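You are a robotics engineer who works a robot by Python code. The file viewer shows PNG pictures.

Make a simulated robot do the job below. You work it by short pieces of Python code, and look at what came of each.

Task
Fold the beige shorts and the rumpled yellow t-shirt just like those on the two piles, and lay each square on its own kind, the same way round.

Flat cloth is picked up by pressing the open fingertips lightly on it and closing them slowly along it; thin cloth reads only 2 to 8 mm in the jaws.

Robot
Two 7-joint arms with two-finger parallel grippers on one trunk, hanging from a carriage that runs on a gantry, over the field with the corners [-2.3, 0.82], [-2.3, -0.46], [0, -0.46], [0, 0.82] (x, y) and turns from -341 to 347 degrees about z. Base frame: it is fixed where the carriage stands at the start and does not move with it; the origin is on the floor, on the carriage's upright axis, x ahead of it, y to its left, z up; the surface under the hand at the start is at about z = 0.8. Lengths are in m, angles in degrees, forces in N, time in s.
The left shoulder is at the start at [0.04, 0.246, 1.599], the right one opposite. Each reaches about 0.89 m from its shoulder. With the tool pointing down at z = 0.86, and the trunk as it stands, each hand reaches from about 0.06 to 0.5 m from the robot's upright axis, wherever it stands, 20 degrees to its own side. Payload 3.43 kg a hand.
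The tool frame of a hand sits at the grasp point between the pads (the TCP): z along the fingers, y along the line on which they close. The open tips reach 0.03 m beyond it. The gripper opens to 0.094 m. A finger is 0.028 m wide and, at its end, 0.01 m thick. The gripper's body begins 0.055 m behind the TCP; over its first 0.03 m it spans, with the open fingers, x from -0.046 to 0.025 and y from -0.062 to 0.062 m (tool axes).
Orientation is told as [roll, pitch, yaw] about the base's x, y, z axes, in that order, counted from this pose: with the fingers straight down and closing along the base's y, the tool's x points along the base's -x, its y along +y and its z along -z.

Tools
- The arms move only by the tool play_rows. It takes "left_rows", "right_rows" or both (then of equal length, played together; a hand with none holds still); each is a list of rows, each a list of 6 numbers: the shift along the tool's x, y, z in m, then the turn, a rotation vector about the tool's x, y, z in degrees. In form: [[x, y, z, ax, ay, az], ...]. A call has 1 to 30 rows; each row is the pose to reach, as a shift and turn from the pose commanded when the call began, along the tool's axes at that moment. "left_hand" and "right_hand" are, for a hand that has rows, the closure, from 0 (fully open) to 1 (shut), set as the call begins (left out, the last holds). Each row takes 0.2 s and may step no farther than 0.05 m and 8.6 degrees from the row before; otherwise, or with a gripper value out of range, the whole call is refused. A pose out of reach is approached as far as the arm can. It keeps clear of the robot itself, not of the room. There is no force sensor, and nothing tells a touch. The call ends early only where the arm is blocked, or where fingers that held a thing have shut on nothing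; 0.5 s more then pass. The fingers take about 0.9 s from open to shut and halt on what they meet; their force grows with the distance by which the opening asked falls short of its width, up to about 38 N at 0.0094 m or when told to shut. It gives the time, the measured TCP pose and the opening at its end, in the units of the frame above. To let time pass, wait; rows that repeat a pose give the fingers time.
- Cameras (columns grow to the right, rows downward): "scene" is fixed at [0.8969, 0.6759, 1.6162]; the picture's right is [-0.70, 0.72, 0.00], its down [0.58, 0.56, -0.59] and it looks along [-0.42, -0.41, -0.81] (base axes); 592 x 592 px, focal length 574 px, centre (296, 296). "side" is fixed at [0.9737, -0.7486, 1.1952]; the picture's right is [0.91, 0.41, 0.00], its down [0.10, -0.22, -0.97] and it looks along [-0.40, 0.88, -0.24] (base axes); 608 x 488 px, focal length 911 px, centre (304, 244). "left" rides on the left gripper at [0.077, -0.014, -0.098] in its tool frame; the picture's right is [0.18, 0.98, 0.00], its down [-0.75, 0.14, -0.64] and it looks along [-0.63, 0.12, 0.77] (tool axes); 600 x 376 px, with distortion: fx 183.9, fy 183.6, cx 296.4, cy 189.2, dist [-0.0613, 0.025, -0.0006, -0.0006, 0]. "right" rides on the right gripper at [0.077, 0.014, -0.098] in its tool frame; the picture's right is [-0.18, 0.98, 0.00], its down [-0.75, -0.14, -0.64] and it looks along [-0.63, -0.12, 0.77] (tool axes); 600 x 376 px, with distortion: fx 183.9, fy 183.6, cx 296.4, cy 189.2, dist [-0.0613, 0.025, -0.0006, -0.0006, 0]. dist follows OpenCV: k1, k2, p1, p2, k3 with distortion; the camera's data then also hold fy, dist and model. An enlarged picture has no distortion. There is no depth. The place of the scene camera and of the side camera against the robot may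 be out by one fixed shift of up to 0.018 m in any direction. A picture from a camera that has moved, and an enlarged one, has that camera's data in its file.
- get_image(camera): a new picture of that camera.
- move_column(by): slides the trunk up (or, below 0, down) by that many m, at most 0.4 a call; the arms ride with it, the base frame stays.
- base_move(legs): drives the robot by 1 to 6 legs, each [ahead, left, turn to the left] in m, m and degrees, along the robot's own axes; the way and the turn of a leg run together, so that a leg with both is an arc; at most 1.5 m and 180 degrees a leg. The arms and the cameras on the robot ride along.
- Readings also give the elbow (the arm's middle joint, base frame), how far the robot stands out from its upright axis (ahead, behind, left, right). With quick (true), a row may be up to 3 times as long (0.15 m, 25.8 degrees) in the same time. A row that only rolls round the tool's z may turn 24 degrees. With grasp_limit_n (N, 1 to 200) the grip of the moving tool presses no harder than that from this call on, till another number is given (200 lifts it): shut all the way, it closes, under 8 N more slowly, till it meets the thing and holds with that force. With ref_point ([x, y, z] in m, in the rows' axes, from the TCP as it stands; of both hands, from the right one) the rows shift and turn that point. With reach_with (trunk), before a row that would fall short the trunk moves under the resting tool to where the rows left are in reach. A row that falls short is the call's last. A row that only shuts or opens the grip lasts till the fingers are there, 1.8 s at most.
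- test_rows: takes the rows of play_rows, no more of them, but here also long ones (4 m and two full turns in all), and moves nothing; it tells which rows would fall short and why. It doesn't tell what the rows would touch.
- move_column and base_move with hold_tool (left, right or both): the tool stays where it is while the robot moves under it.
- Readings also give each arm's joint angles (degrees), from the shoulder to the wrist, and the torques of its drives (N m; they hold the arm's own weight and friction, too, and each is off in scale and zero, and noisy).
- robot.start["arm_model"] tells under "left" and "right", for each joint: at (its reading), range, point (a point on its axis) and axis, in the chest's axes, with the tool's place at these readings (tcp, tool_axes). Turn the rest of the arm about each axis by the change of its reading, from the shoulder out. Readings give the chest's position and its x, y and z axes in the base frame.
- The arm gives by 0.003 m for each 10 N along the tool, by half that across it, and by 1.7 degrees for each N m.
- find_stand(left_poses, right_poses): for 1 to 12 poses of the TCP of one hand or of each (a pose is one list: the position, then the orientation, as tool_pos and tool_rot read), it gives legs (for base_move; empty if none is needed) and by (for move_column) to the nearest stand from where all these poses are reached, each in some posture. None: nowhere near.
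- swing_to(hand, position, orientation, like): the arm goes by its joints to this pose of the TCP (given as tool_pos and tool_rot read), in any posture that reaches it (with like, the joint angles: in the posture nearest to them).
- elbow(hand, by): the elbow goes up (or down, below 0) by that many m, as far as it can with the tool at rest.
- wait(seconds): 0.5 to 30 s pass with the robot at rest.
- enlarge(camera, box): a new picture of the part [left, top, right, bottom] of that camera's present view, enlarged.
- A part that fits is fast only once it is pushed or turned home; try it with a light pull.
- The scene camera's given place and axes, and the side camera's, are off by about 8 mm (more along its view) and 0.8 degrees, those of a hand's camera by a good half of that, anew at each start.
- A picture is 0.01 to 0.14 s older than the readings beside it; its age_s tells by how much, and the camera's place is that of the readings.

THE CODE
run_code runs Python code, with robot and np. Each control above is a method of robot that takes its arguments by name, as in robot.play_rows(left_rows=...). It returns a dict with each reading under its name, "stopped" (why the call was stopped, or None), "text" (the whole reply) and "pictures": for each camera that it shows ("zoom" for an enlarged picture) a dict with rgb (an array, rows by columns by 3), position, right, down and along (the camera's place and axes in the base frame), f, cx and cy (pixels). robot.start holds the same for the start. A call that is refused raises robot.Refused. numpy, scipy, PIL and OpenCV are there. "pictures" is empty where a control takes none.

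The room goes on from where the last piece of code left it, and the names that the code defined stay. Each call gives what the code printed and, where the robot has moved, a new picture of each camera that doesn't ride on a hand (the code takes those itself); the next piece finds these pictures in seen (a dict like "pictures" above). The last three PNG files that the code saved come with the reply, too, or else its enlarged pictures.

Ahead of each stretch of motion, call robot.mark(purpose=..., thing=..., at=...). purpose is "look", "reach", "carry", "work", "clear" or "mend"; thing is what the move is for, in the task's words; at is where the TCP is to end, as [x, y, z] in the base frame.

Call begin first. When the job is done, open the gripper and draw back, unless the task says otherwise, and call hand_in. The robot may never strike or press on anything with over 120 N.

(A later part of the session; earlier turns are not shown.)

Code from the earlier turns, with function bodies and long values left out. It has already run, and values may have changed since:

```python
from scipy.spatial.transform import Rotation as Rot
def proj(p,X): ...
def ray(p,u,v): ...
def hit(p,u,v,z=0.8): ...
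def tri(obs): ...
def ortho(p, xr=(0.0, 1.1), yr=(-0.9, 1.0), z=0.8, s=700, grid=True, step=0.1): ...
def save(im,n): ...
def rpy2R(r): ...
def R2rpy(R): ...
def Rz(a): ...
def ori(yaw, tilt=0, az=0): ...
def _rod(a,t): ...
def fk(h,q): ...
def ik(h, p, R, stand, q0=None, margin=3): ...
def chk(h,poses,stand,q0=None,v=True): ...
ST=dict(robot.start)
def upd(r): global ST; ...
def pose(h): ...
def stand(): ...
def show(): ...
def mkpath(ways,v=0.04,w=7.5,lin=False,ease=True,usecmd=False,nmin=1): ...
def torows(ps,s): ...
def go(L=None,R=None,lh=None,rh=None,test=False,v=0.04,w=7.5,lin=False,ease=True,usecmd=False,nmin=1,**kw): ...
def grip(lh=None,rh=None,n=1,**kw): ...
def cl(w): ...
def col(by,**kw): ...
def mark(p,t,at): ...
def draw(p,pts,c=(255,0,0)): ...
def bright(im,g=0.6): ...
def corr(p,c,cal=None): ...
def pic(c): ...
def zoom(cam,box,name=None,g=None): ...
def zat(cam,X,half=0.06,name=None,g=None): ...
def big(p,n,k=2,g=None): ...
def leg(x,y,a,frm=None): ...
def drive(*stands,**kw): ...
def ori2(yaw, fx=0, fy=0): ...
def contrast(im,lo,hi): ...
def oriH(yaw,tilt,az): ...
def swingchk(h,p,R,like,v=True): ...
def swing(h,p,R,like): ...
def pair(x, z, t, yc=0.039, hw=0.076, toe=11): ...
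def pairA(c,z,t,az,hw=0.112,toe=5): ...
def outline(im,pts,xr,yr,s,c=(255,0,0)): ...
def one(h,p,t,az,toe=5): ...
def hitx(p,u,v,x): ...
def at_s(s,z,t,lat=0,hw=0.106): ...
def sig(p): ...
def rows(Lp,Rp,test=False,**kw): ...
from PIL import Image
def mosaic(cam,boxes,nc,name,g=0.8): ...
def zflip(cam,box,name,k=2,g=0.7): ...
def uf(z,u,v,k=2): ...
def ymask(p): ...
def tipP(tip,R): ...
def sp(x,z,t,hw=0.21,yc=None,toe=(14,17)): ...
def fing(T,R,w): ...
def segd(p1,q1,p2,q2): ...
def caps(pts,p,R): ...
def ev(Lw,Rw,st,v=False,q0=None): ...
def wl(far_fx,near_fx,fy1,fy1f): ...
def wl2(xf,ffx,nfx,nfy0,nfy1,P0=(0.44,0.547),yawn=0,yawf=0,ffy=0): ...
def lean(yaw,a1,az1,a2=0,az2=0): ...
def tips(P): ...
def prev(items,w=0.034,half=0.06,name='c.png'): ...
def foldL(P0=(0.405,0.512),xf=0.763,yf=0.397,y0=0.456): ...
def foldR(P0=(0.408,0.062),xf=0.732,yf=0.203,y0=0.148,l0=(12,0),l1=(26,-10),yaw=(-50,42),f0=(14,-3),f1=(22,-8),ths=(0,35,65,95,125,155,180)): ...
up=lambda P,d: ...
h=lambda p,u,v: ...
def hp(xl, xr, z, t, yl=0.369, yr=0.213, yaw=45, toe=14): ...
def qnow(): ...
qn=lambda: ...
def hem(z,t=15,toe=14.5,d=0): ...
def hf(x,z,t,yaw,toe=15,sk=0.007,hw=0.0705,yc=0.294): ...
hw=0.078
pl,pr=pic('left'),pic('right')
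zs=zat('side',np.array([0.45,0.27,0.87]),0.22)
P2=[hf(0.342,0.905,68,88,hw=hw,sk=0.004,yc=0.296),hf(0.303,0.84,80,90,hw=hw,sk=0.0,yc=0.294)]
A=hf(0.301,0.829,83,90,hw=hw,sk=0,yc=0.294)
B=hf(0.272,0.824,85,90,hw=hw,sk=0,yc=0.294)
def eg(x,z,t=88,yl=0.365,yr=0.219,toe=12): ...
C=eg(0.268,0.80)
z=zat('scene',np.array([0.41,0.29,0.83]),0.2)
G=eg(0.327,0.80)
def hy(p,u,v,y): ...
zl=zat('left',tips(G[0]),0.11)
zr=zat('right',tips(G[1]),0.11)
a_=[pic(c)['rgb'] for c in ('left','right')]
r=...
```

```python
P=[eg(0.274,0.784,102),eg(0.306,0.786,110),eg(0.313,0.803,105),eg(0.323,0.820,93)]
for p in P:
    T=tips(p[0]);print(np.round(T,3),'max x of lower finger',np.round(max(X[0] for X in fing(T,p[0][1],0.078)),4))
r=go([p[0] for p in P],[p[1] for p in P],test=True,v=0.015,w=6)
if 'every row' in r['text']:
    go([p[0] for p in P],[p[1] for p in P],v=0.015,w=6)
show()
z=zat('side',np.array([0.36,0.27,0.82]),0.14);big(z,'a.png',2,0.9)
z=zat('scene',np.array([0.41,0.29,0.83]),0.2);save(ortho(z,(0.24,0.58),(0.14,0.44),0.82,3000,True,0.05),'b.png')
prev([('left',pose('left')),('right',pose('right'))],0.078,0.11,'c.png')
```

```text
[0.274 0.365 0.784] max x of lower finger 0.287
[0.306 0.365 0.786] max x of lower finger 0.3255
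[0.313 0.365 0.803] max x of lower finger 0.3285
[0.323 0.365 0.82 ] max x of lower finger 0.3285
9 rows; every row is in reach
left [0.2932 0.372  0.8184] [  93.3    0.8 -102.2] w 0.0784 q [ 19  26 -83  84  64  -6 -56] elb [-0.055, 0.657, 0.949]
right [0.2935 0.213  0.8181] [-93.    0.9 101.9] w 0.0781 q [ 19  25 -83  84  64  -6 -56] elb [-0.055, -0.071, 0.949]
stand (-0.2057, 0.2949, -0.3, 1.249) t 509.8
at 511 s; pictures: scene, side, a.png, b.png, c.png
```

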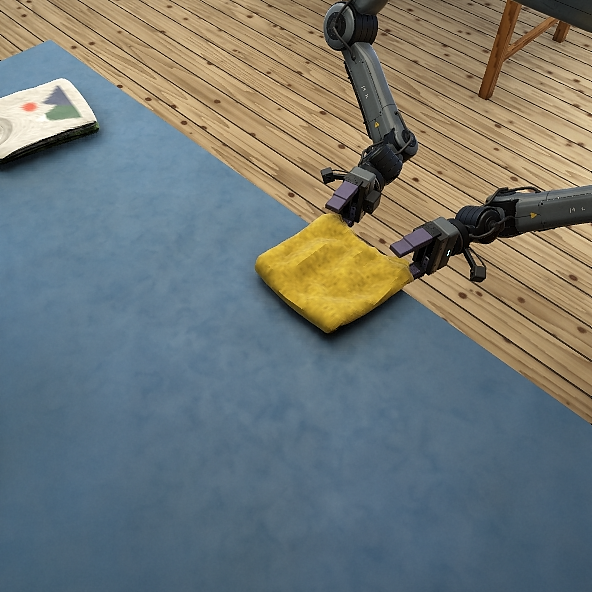

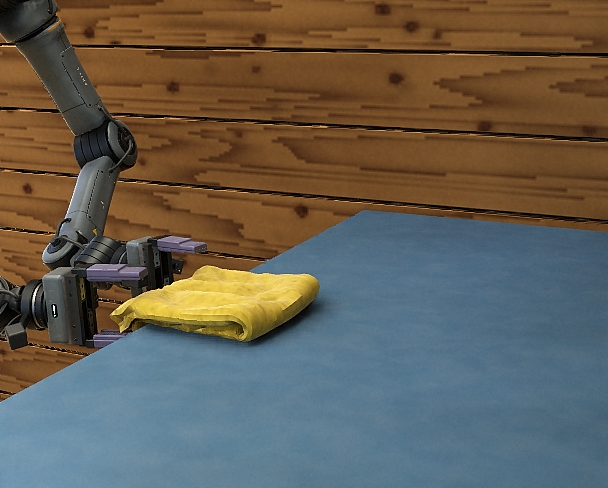

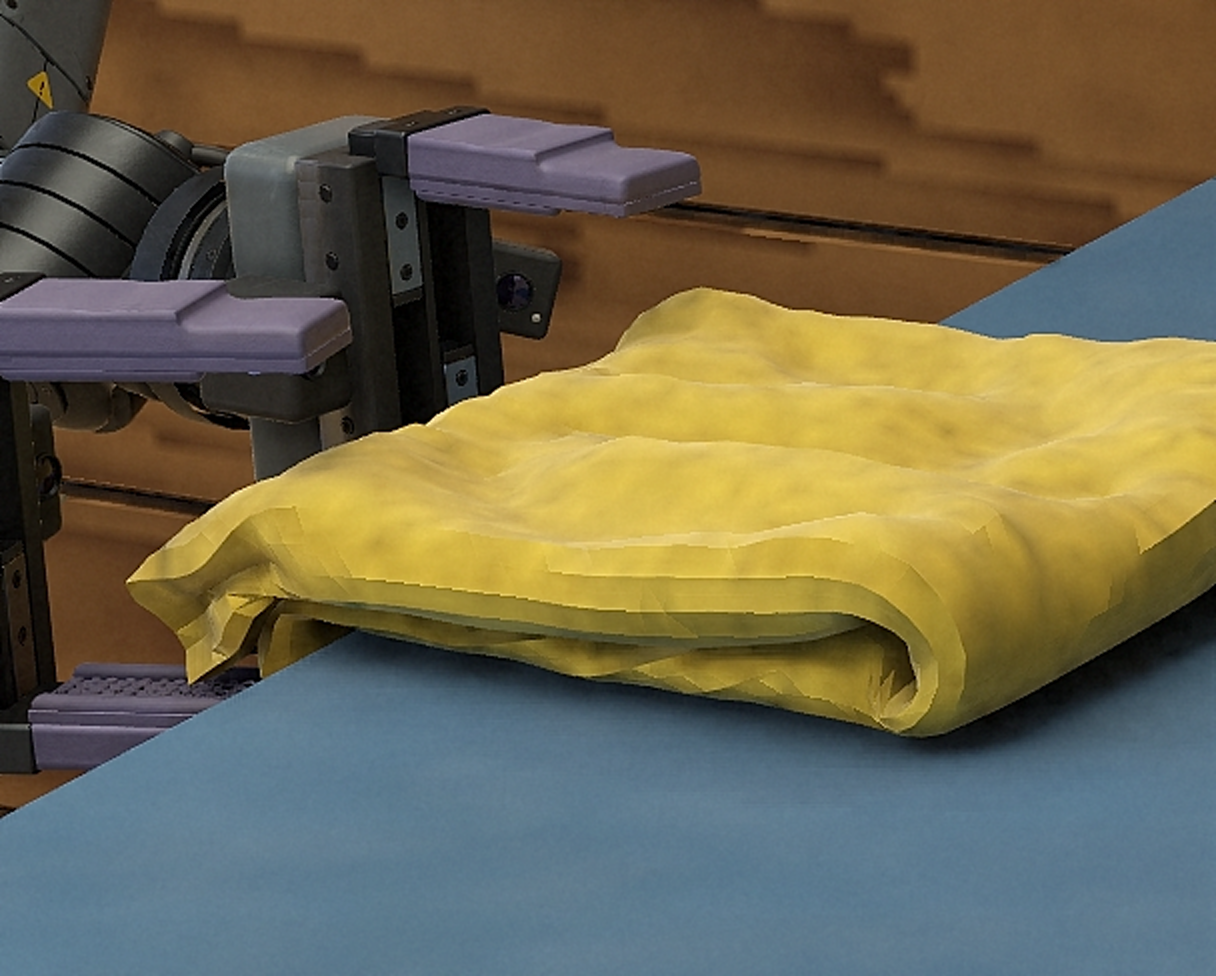

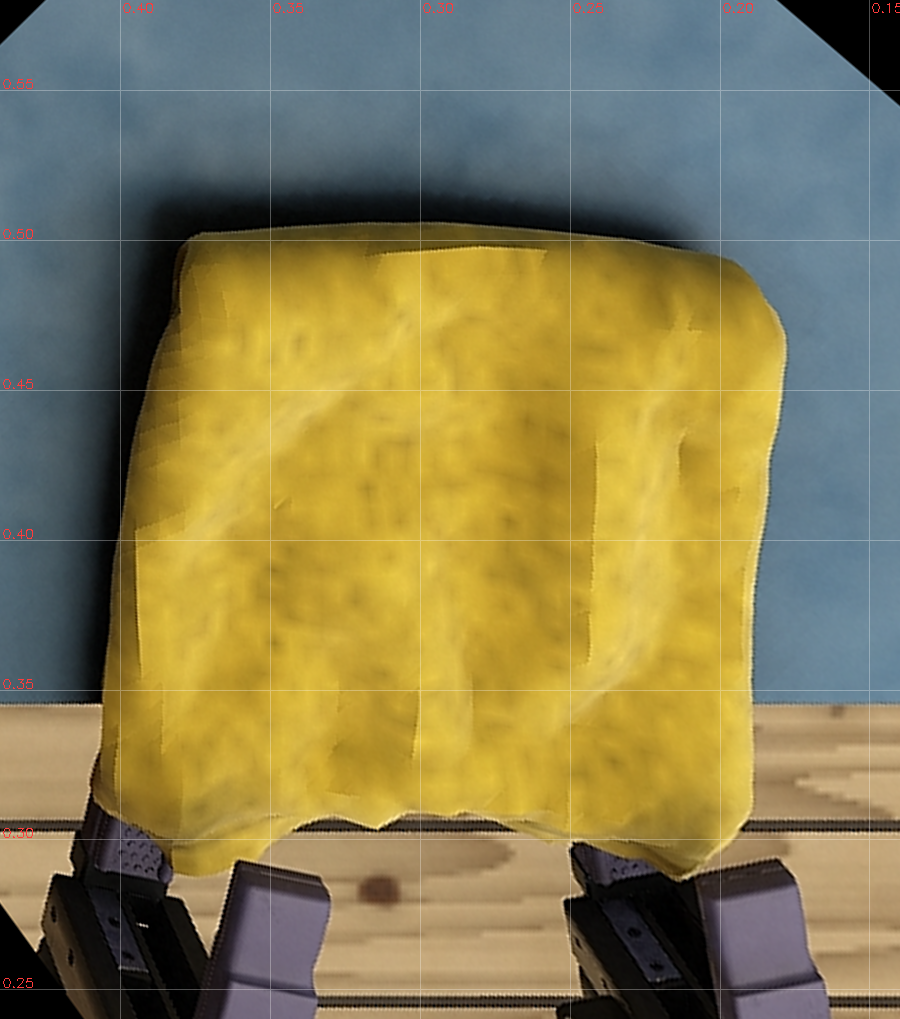

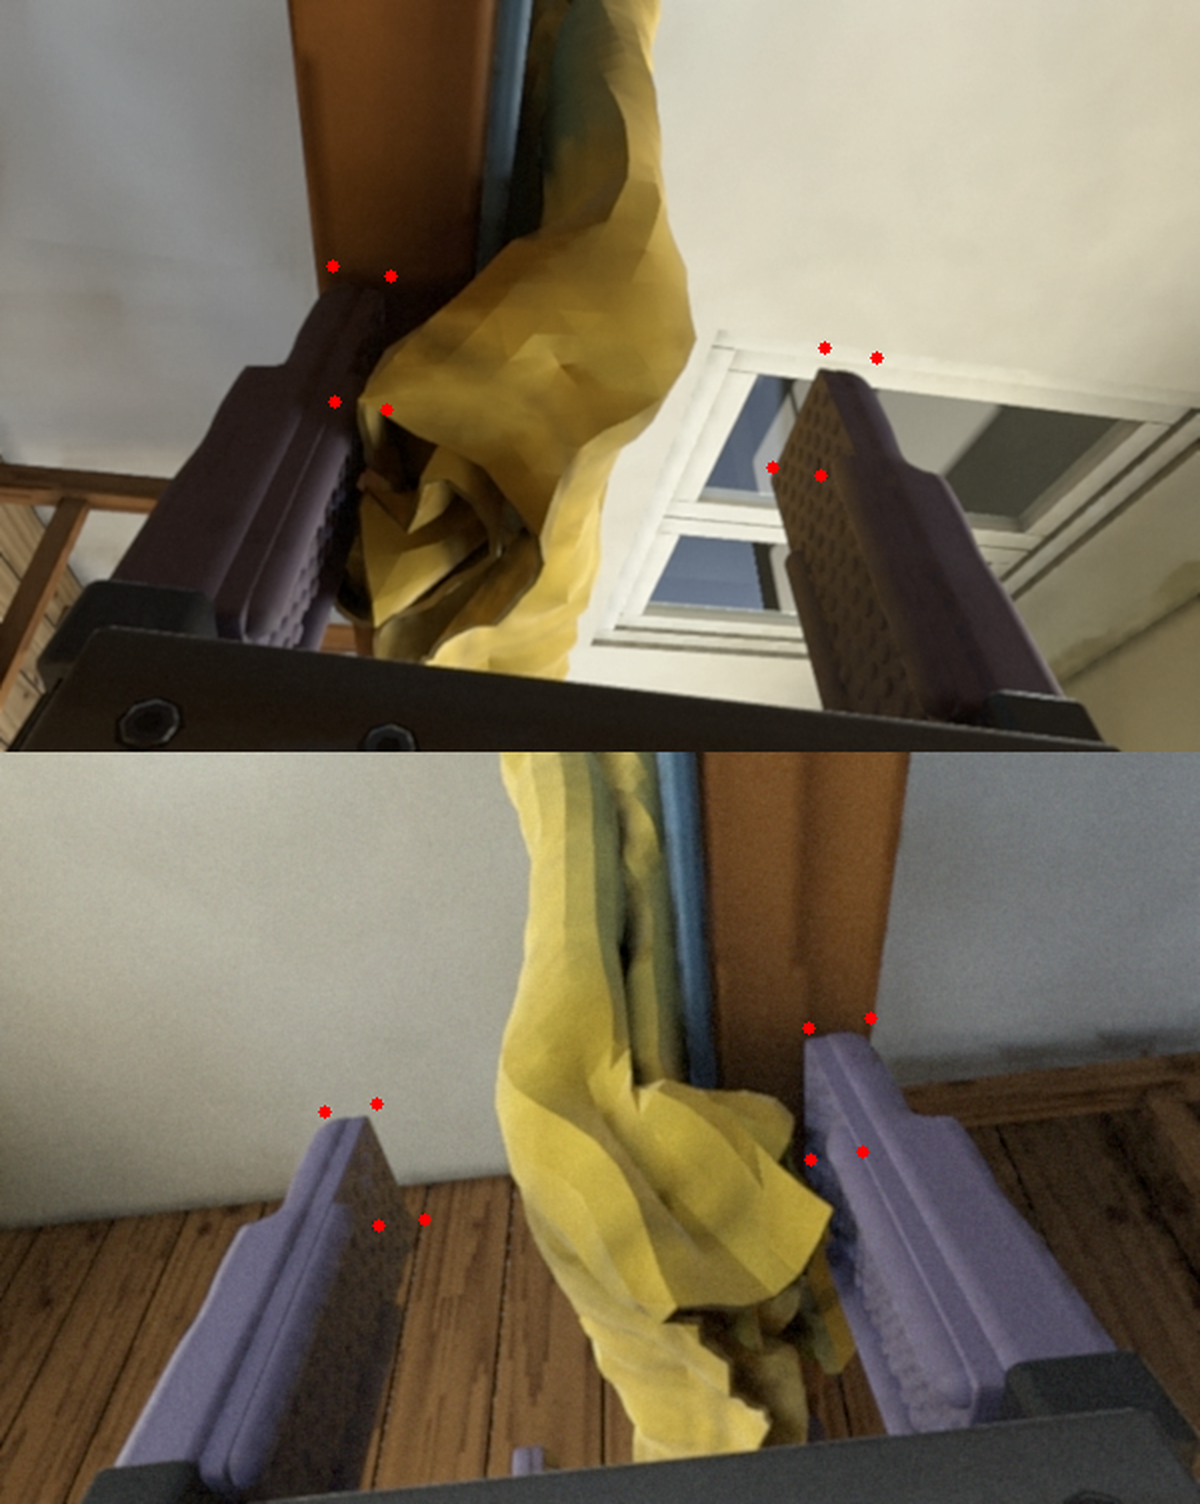

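```python
A=eg(0.316,0.829,92);B=eg(0.315,0.815,90)
go([A[0]],[A[1]],v=0.008,ease=False)
go([B[0]],[B[1]],lh=1,rh=1,nmin=5,ease=False);show()
z=zat('side',np.array([0.36,0.27,0.82]),0.14);big(z,'a.png',2,0.9)
z=zat('scene',np.array([0.41,0.29,0.83]),0.2);save(ortho(z,(0.24,0.58),(0.14,0.44),0.82,3000,True,0.05),'b.png')
prev([('left',pose('left')),('right',pose('right'))],0.01,0.09,'c.png')
```

```text
left [0.2854 0.3704 0.8153] [  89.7   -0.2 -102.1] w 0.0085 q [ 18  27 -83  88  63 -10 -57] elb [-0.059, 0.663, 0.95]
right [0.2855 0.2131 0.8152] [-89.9  -0.1 101.9] w 0.0078 q [ 18  27 -83  88  63 -10 -57] elb [-0.06, -0.079, 0.95]
stand (-0.2057, 0.2949, -0.3, 1.249) t 516.3
at 518 s; pictures: scene, side, a.png, b.png, c.png
```

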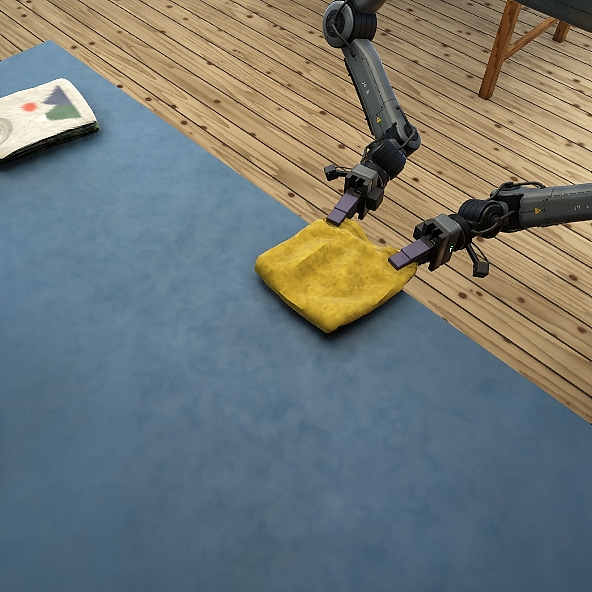

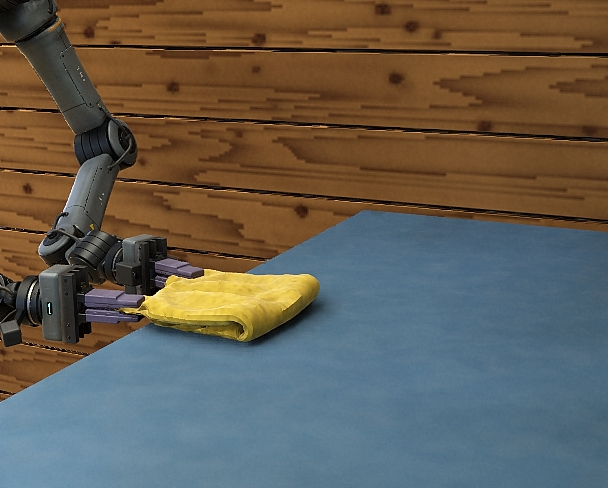

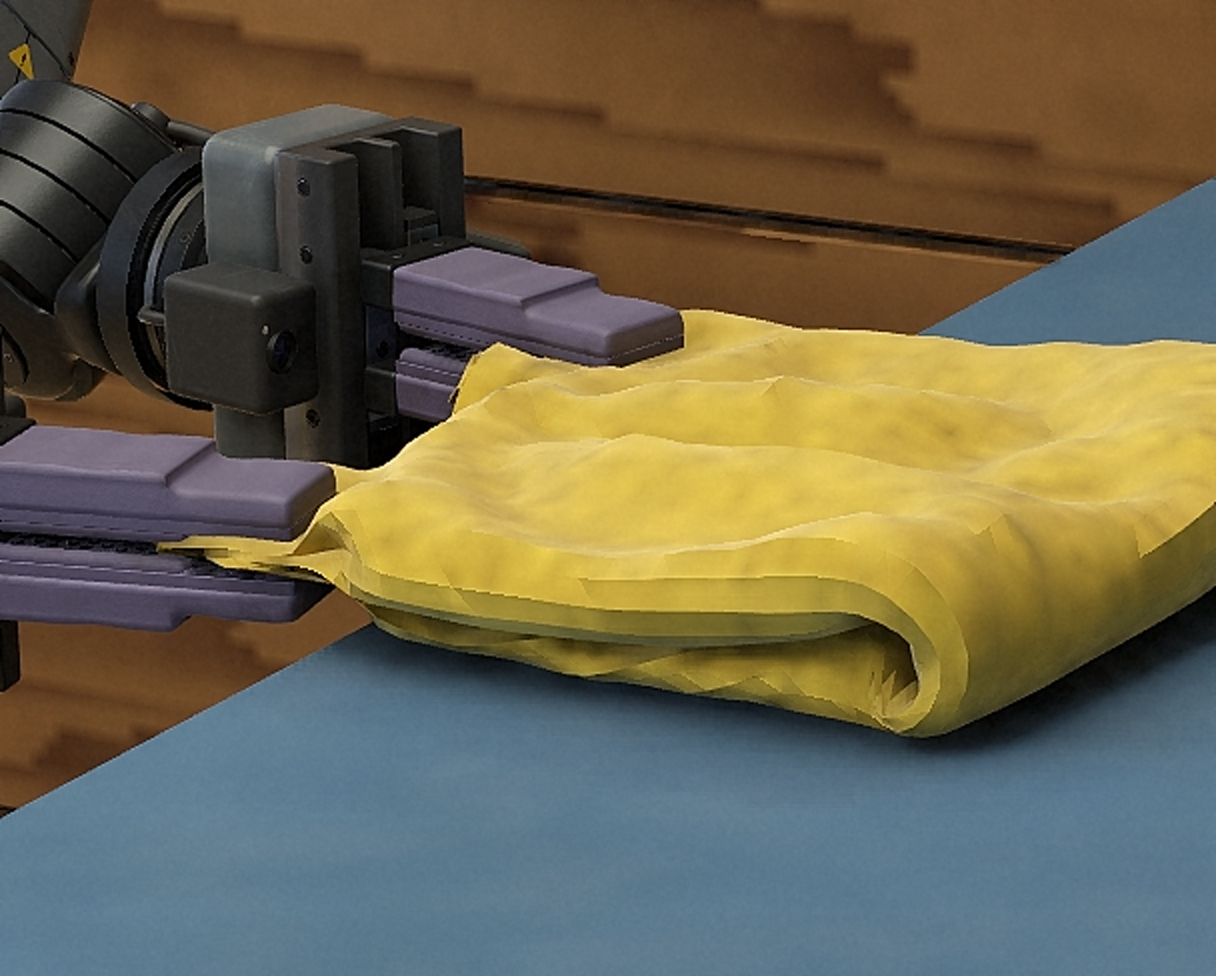

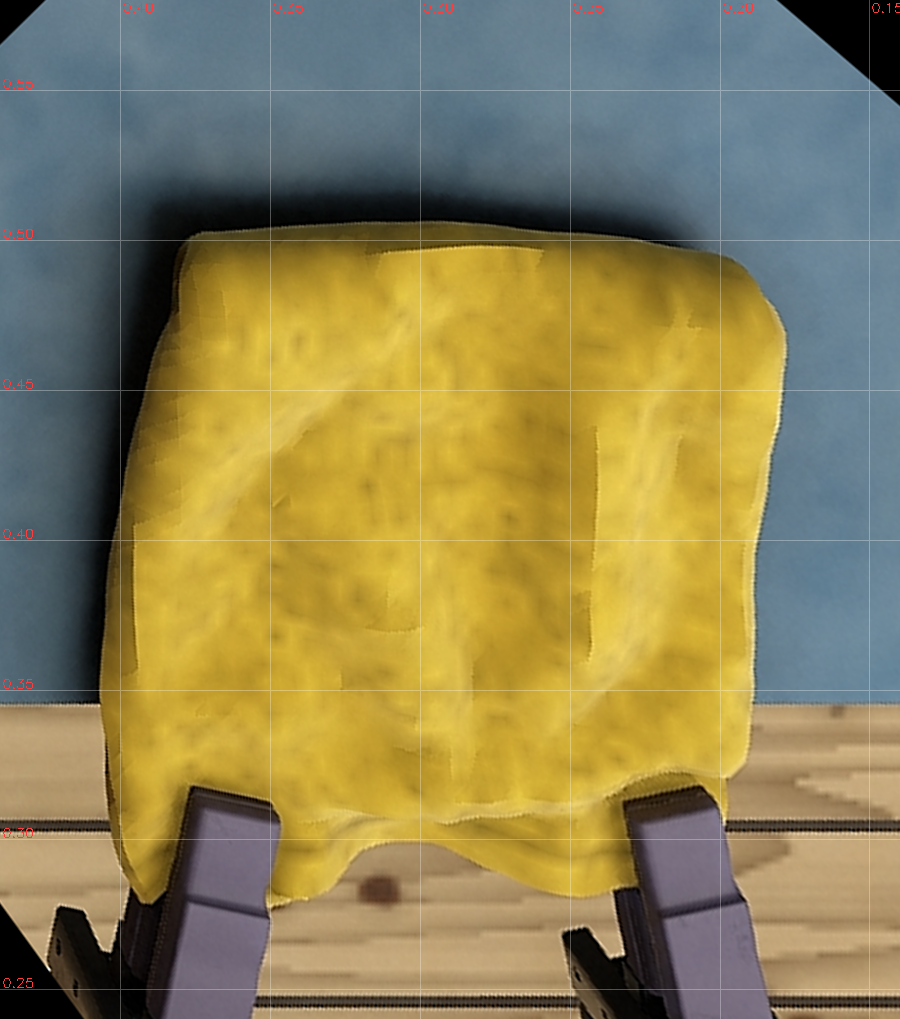

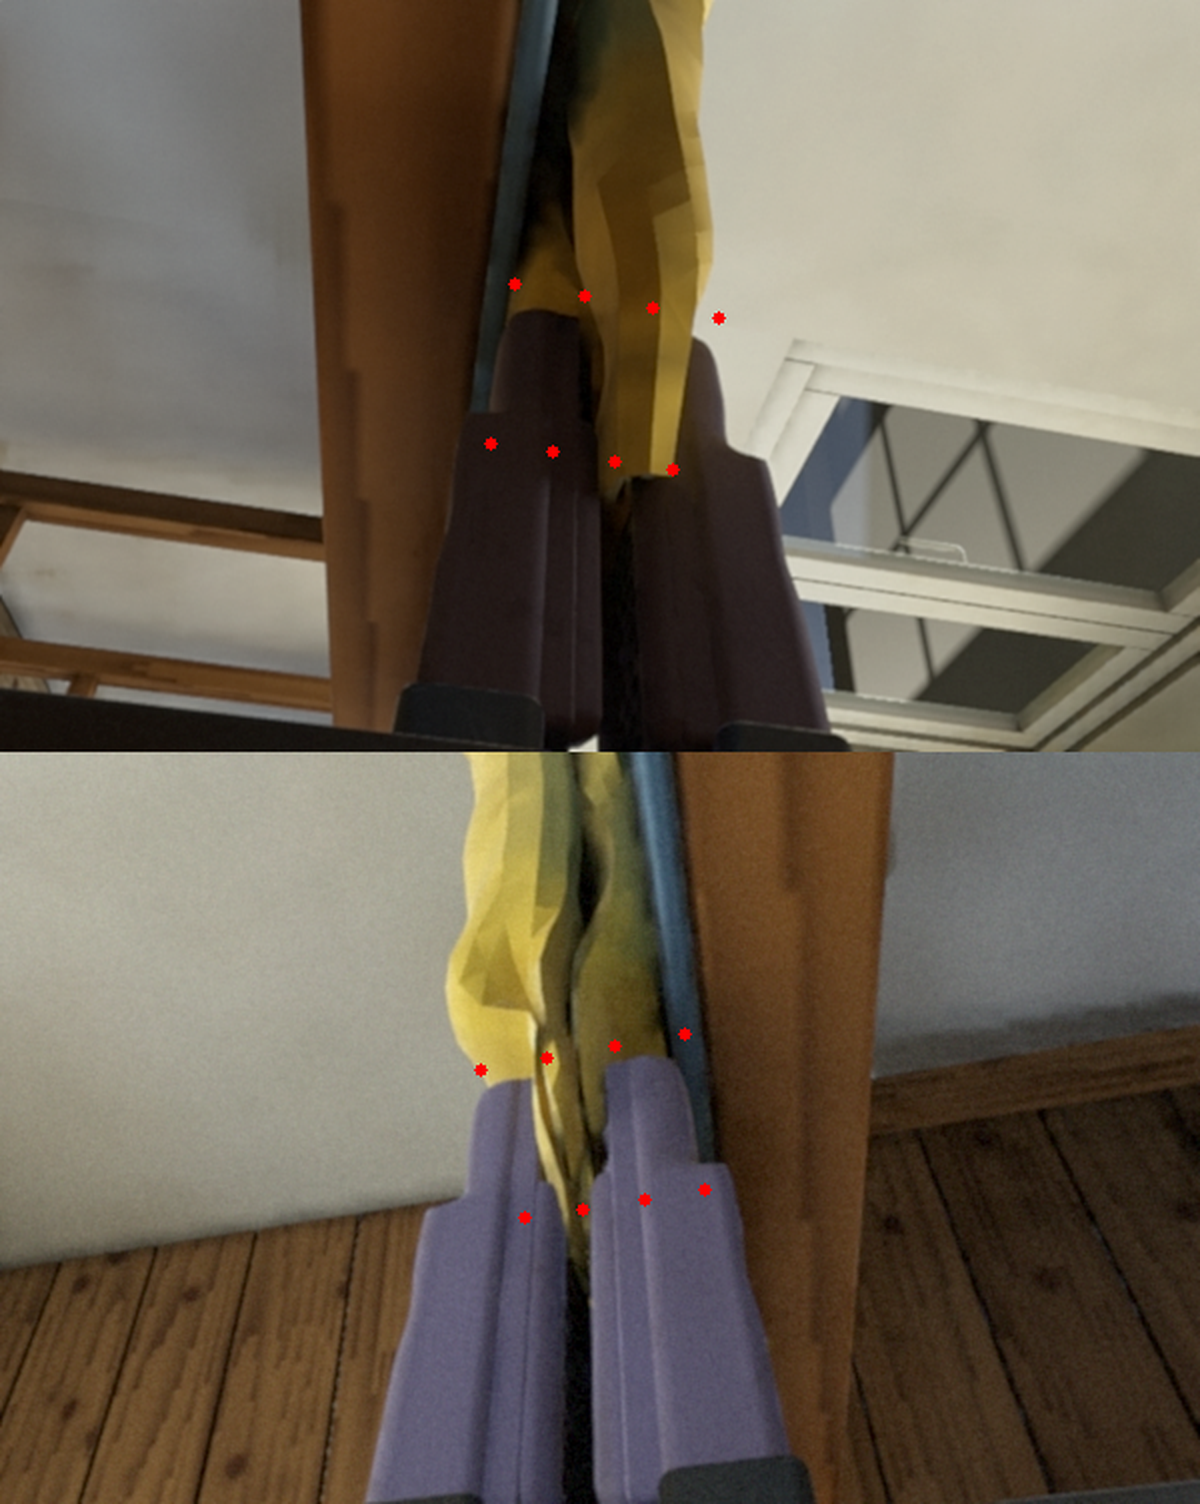

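```python
AZ=-11.0;PC=np.array([0.545,-0.447,0]);C_=Rz(AZ)
def pl_(s,z,t,lat=0.0,hw=0.073,toe=12,az=None):
    # s: along the pile's axis from its centre; fingertip poses
    C=Rz(AZ if az is None else az);Ry=Rot.from_euler('y',-t,degrees=True).as_matrix();o=PC+C_@np.array([s,lat,0])+np.array([0,0,z])
    return tipP(o+C@np.array([0,hw,0]),C@Ry@ori(-90,toe,-90)),tipP(o+C@np.array([0,-hw,0]),C@Ry@ori(90,toe,90))
lift=[eg(0.322,0.865,78),eg(0.36,0.945,52),eg(0.42,1.015,28),eg(0.44,1.08,18)]
lay=[pl_(-0.105,1.08,18),pl_(-0.10,1.035,10),pl_(-0.03,0.99,0),pl_(0.04,0.925,-4),pl_(0.075,0.86,-5),pl_(0.10,0.87,3)]
for cz in (1.25,1.33,1.40):
    Ws=lift+lay;sts=[(-0.205,0.295,0,cz)]*len(lift)+[(-0.002,-0.341,AZ,cz)]*len(lay)
    print(cz,np.round(ev([p[0] for p in Ws],[p[1] for p in Ws],sts,q0=qn(),v=(cz<1.35)),3))
r=go([p[0] for p in lift],[p[1] for p in lift],test=True,v=0.03)
z=zat('scene',np.array([0.545,-0.447,0.83]),0.2);save(ortho(z,(0.36,0.76),(-0.62,-0.28),0.833,2500,True,0.05),'b.png')
```

```text
left [0.293 0.371 0.871] [ 22  33 -80 106  55 -30 -61] 0.000 [-0.05  0.7   0.97]
right [0.293 0.213 0.871] [ 22  34 -79 106  55 -30 -61] 0.000 [-0.05 -0.12  0.98]
  clear 0.072
left [0.337 0.371 0.963] [ 16  21 -34 118 -13 -69 -39] 0.000 [-0.05  0.65  0.95]
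right [0.337 0.213 0.963] [ 14  19 -31 118 -12 -69 -44] 0.000 [-0.06 -0.05  0.94]
  clear 0.072
left [0.406 0.371 1.041] [  32  -15   -4   99  -14 -103  -71] 0.000 [0.03 0.45 0.99]
right [0.406 0.213 1.041] [  32  -15   -4   99  -12 -103  -73] 0.000 [0.03 0.14 0.99]
  clear 0.072
left [0.431 0.371 1.108] [  47  -16   -4   85    0 -112  -79] 0.010 [0.1  0.45 1.05]
right [0.431 0.213 1.108] [  47  -15   -3   85    0 -112  -80] 0.011 [0.09 0.14 1.05]
  clear 0.072
left [ 0.448 -0.347  1.108] [  13  -10  -19  130    0 -112  -72] 0.056 [ 0.17 -0.2   0.93]
right [ 0.418 -0.503  1.108] [  13  -10  -19  130    0 -112  -72] 0.056 [ 0.1  -0.54  0.93]
  clear 0.072
left [ 0.457 -0.349  1.064] [  11  -12  -16  124    0 -112  -74] 0.058 [ 0.16 -0.2   0.93]
right [ 0.427 -0.505  1.064] [  11  -12  -16  124    0 -112  -73] 0.058 [ 0.1  -0.53  0.93]
  clear 0.072
left [ 0.531 -0.363  1.019] [  26  -17   -7   97    0 -112  -77] 0.057 [ 0.23 -0.24  0.97]
right [ 0.5   -0.519  1.019] [  26  -17   -7   97    0 -112  -77] 0.057 [ 0.18 -0.52  0.97]
  clear 0.072
left [ 0.601 -0.377  0.954] [  40  -16    0   71    0 -112  -79] 0.019 [ 0.3  -0.24  1.02]
right [ 0.571 -0.533  0.954] [  40  -16    0   71    0 -112  -79] 0.019 [ 0.24 -0.54  1.02]
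  clear 0.072
left [ 0.636 -0.384  0.889] [  45  -15    3   56    0 -104  -81] 0.000 [ 0.32 -0.24  1.04]
right [ 0.606 -0.54   0.889] [  45  -15    3   56    0 -104  -81] 0.000 [ 0.25 -0.56  1.04]
  clear 0.072
left [ 0.657 -0.388  0.899] [ 44 -14   2  59  -1 -98 -81] 0.000 [ 0.31 -0.24  1.03]
right [ 0.627 -0.544  0.899] [ 44 -14   2  59  -1 -98 -81] 0.000 [ 0.25 -0.56  1.03]
  clear 0.072
1.25 [0.097 0.072 3.   ]
left [0.293 0.371 0.871] [ 20  28 -81  90  54 -21 -54] 0.000 [-0.06  0.67  1.04]
right [0.293 0.213 0.871] [ 19  29 -81  91  54 -21 -53] 0.000 [-0.06 -0.09  1.04]
  clear 0.072
left [0.337 0.371 0.963] [ 18  28 -47 110   3 -58 -40] 0.000 [-0.05  0.68  1.04]
right [0.337 0.213 0.963] [ 18  29 -47 110   1 -57 -38] 0.000 [-0.05 -0.1   1.04]
  clear 0.072
left [0.406 0.371 1.041] [ 25 -13  -3  95 -25 -92 -62] 0.000 [0.   0.46 1.05]
right [0.406 0.213 1.041] [ 25 -12  -6  96 -13 -92 -73] 0.000 [0.   0.12 1.04]
  clear 0.072
left [0.431 0.371 1.108] [  40  -18    4   85  -22 -107  -66] 0.000 [0.07 0.44 1.1 ]
right [0.431 0.213 1.108] [  39  -16    0   86  -10 -107  -74] 0.000 [0.07 0.14 1.1 ]
  clear 0.072
left [ 0.448 -0.347  1.108] [   8   -9  -18  127    0 -112  -73] 0.025 [ 0.15 -0.18  1.01]
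right [ 0.418 -0.503  1.108] [   9   -9  -18  127    0 -112  -73] 0.025 [ 0.08 -0.54  1.01]
  clear 0.072
left [ 0.457 -0.349  1.064] [   8  -12  -15  120    0 -112  -75] 0.026 [ 0.14 -0.2   1.01]
right [ 0.427 -0.505  1.064] [   8  -12  -15  120    0 -112  -75] 0.026 [ 0.08 -0.53  1.01]
  clear 0.072
left [ 0.531 -0.363  1.019] [  22  -15   -6   94    0 -112  -79] 0.024 [ 0.22 -0.23  1.04]
right [ 0.5   -0.519  1.019] [  22  -15   -6   94    0 -112  -79] 0.024 [ 0.16 -0.53  1.04]
  clear 0.072
left [ 0.601 -0.377  0.954] [  36  -15    0   68    0 -106  -81] 0.000 [ 0.28 -0.23  1.08]
right [ 0.571 -0.533  0.954] [  36  -15    0   68    0 -106  -81] 0.000 [ 0.22 -0.55  1.08]
  clear 0.072
left [ 0.636 -0.384  0.889] [ 45 -13   4  43   0 -91 -82] 0.000 [ 0.32 -0.23  1.12]
right [ 0.606 -0.54   0.889] [ 45 -13   4  43   0 -91 -82] 0.000 [ 0.25 -0.56  1.12]
  clear 0.072
left [ 0.657 -0.388  0.899] [ 43 -13   3  48  -1 -86 -83] 0.000 [ 0.31 -0.23  1.11]
right [ 0.627 -0.544  0.899] [ 43 -13   3  47  -1 -86 -83] 0.000 [ 0.25 -0.56  1.11]
  clear 0.072
1.33 [0.044 0.072 3.   ]
1.4 [0.017 0.072 3.   ]
13 rows; every row is in reach
at 521 s; pictures: scene, side, b.png
```

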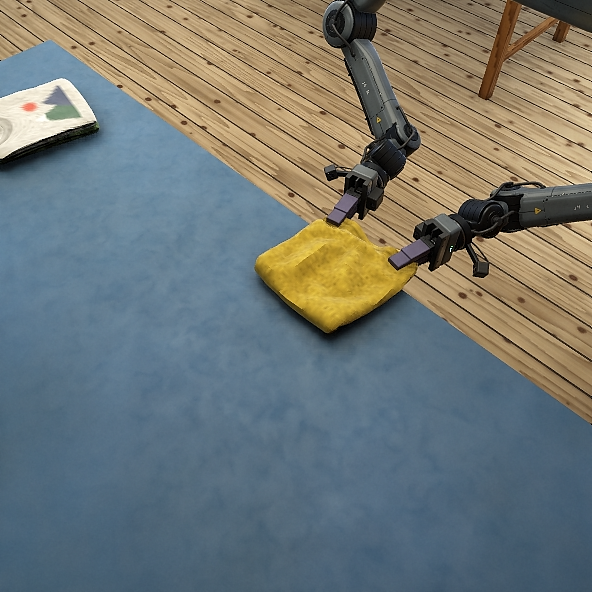

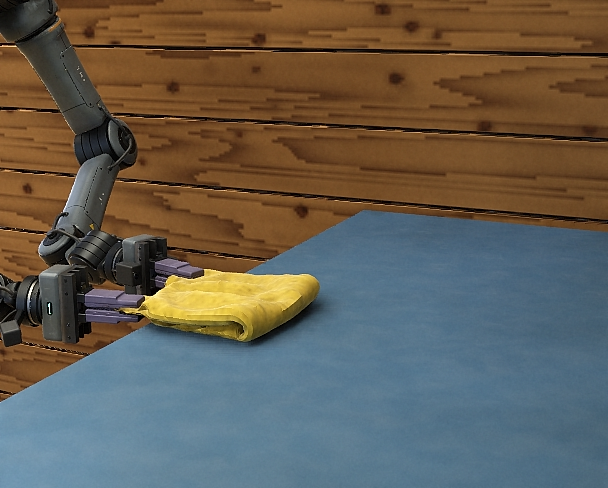

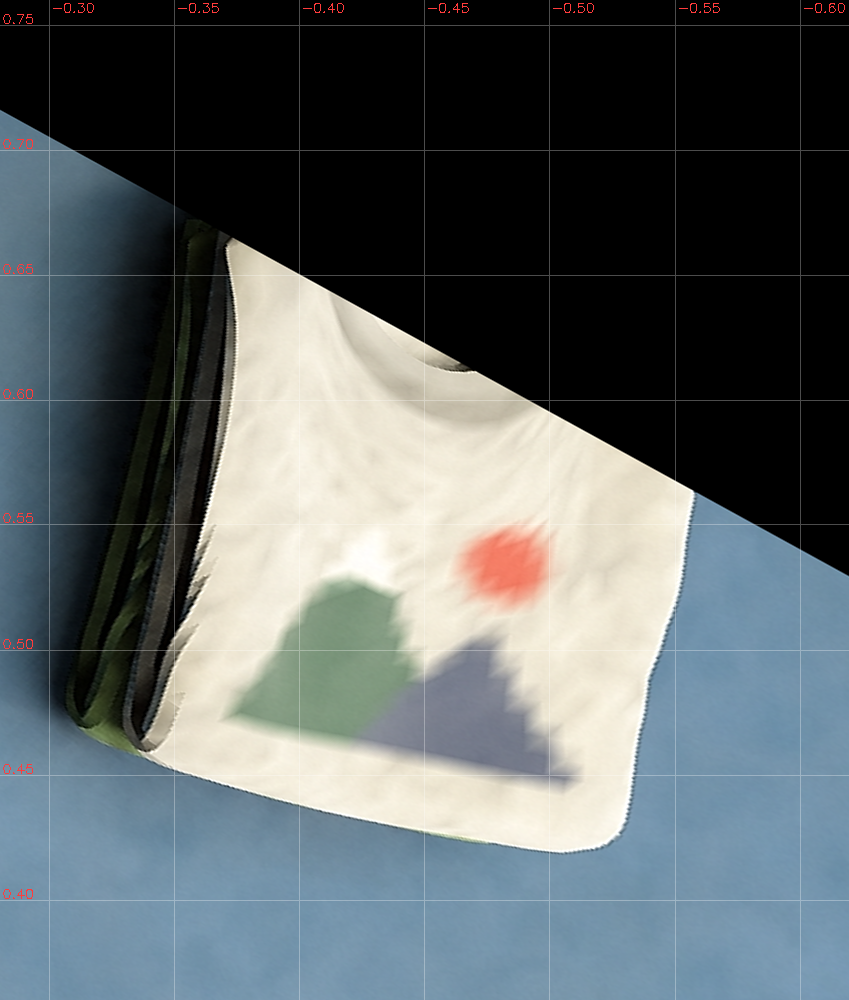

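```python
lift=[eg(0.322,0.865,78),eg(0.355,0.925,55),eg(0.39,0.96,33)]
lay=[pl_(-0.125,1.08,33),pl_(-0.115,1.03,25),pl_(-0.04,0.985,12),pl_(0.035,0.925,1),pl_(0.075,0.86,-5),pl_(0.10,0.87,3)]
for cz in (1.37,):
    Ws=lift+[lift[-1]]+lay;sts=[(-0.205,0.295,0,1.25)]*3+[(-0.05,0.293,0,1.25)]+[(-0.002,-0.341,AZ,cz)]*len(lay)
    print(cz,np.round(ev([p[0] for p in Ws],[p[1] for p in Ws],sts,q0=qn(),v=True),3))
r=go([p[0] for p in lift],[p[1] for p in lift],test=True,v=0.03)
print(ST['stands out'])
```

```text
left [0.293 0.371 0.871] [ 22  33 -80 106  55 -30 -61] 0.000 [-0.05  0.7   0.97]
right [0.293 0.213 0.871] [ 22  34 -79 106  55 -30 -61] 0.000 [-0.05 -0.12  0.98]
  clear 0.072
left [0.331 0.371 0.942] [ 17  27 -43 117   3 -63 -45] 0.000 [-0.05  0.67  0.96]
right [0.331 0.213 0.942] [ 16  28 -42 117   1 -63 -44] 0.000 [-0.05 -0.09  0.96]
  clear 0.072
left [0.374 0.371 0.985] [ 19 -11 -10 106 -12 -93 -71] 0.000 [-0.03  0.47  0.95]
right [0.374 0.213 0.985] [ 19 -11  -9 107 -11 -93 -73] 0.000 [-0.03  0.12  0.95]
  clear 0.072
left [0.374 0.371 0.985] [  -1   -3  -20  134  -13 -100  -63] 0.000 [0.01 0.51 0.91]
right [0.374 0.213 0.985] [  -2   -3  -20  135  -13 -100  -63] 0.000 [0.01 0.08 0.91]
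  clear 0.072
left [ 0.422 -0.342  1.105] [  -2   -3  -20  136  -13 -100  -62] 0.000 [ 0.09 -0.14  1.03]
right [ 0.391 -0.498  1.105] [  -2   -3  -21  136  -13 -100  -62] 0.000 [ 0.01 -0.57  1.03]
  clear 0.072
left [ 0.435 -0.345  1.057] [  -3   -7  -16  127  -12 -100  -67] 0.000 [ 0.09 -0.16  1.03]
right [ 0.405 -0.5    1.057] [  -3   -7  -17  127  -12 -100  -67] 0.000 [ 0.01 -0.54  1.03]
  clear 0.072
left [ 0.515 -0.36   1.014] [  12  -14   -7  103  -10 -104  -74] 0.000 [ 0.17 -0.21  1.06]
right [ 0.485 -0.516  1.014] [  12  -14   -7  103  -10 -104  -74] 0.000 [ 0.11 -0.52  1.06]
  clear 0.072
left [ 0.594 -0.376  0.954] [ 30 -14   1  70  -8 -99 -76] 0.000 [ 0.26 -0.23  1.1 ]
right [ 0.564 -0.531  0.954] [ 30 -15   1  70  -8 -99 -76] 0.000 [ 0.19 -0.54  1.1 ]
  clear 0.072
left [ 0.636 -0.384  0.889] [ 48 -12   5  31  -5 -83 -79] 0.000 [ 0.33 -0.22  1.17]
right [ 0.606 -0.54   0.889] [ 48 -12   5  31  -5 -83 -79] 0.000 [ 0.26 -0.57  1.17]
  clear 0.072
left [ 0.657 -0.388  0.899] [ 45 -12   3  38  -6 -79 -79] 0.000 [ 0.32 -0.22  1.16]
right [ 0.627 -0.544  0.899] [ 45 -12   3  38  -5 -79 -79] 0.000 [ 0.25 -0.57  1.16]
  clear 0.072
1.37 [0.    0.072 8.316]
9 rows; every row is in reach
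[0.52, 0.09, 0.44, 0.44]
at 523 s; pictures: scene, side
```

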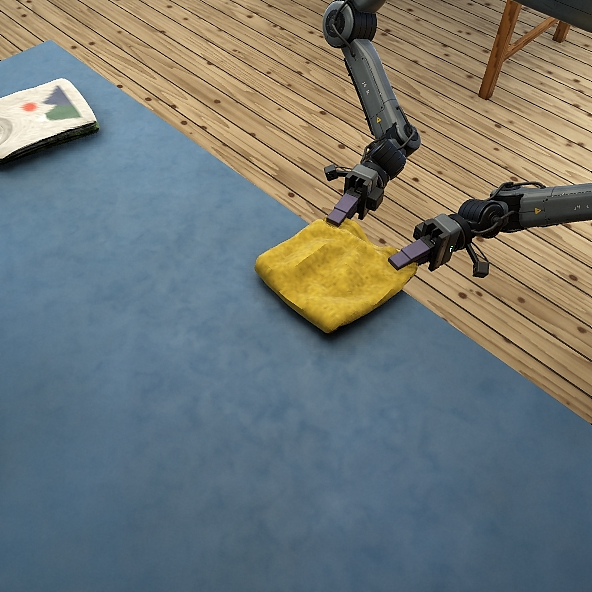

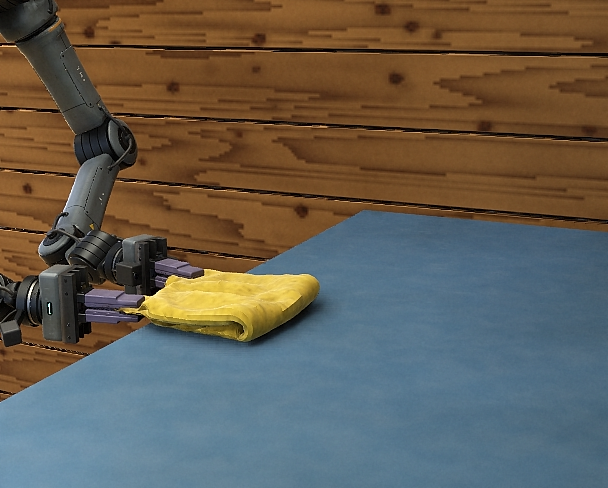

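```python
mark('carry','yellow t-shirt, folded, to the t-shirt pile',pl_(0.075,0.86,-5)[0][0])
go([p[0] for p in lift],[p[1] for p in lift],v=0.025);show()
if min(ST['left_width'],ST['right_width'])>0.004:
    r=drive((-0.05,0.293,0),hold_tool='both');print(r['stopped']);show()
z=zat('side',np.array([0.42,0.27,0.89]),0.2);big(z,'a.png',2,0.9)
z=zat('scene',np.array([0.42,0.29,0.88]),0.18);big(z,'b.png',2,0.9)
a_=[pic(c)['rgb'] for c in ('left','right')];Image.fromarray((255*(np.vstack(a_)/255.)**0.8).astype(np.uint8)).resize((1200,1504),Image.LANCZOS).save('c.png')
```

```text
left [0.3728 0.3722 0.985 ] [ 34.  -10.1 -96.7] w 0.0085 q [ 19 -10 -11 107  -7 -93 -75] elb [-0.027, 0.473, 0.944]
right [0.373  0.2133 0.9846] [-33.8 -10.2  96.8] w 0.0074 q [ 19 -10 -11 107  -6 -93 -76] elb [-0.027, 0.111, 0.944]
stand (-0.2057, 0.2949, -0.3, 1.2491) t 527.9
stand (-0.0472, 0.2898, 0.1, 1.2489)
None
left [0.3739 0.3718 0.9847] [ 33.8 -10.1 -96.9] w 0.0085 q [  0   1 -23 135  -4 -99 -67] elb [0.018, 0.528, 0.91]
right [0.3735 0.2126 0.985 ] [-34.  -10.1  96.6] w 0.0074 q [  0   2 -25 135  -3 -99 -66] elb [0.022, 0.044, 0.91]
stand (-0.0472, 0.2898, 0.1, 1.2489) t 532.0
at 534 s; pictures: scene, side, a.png, b.png, c.png
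```

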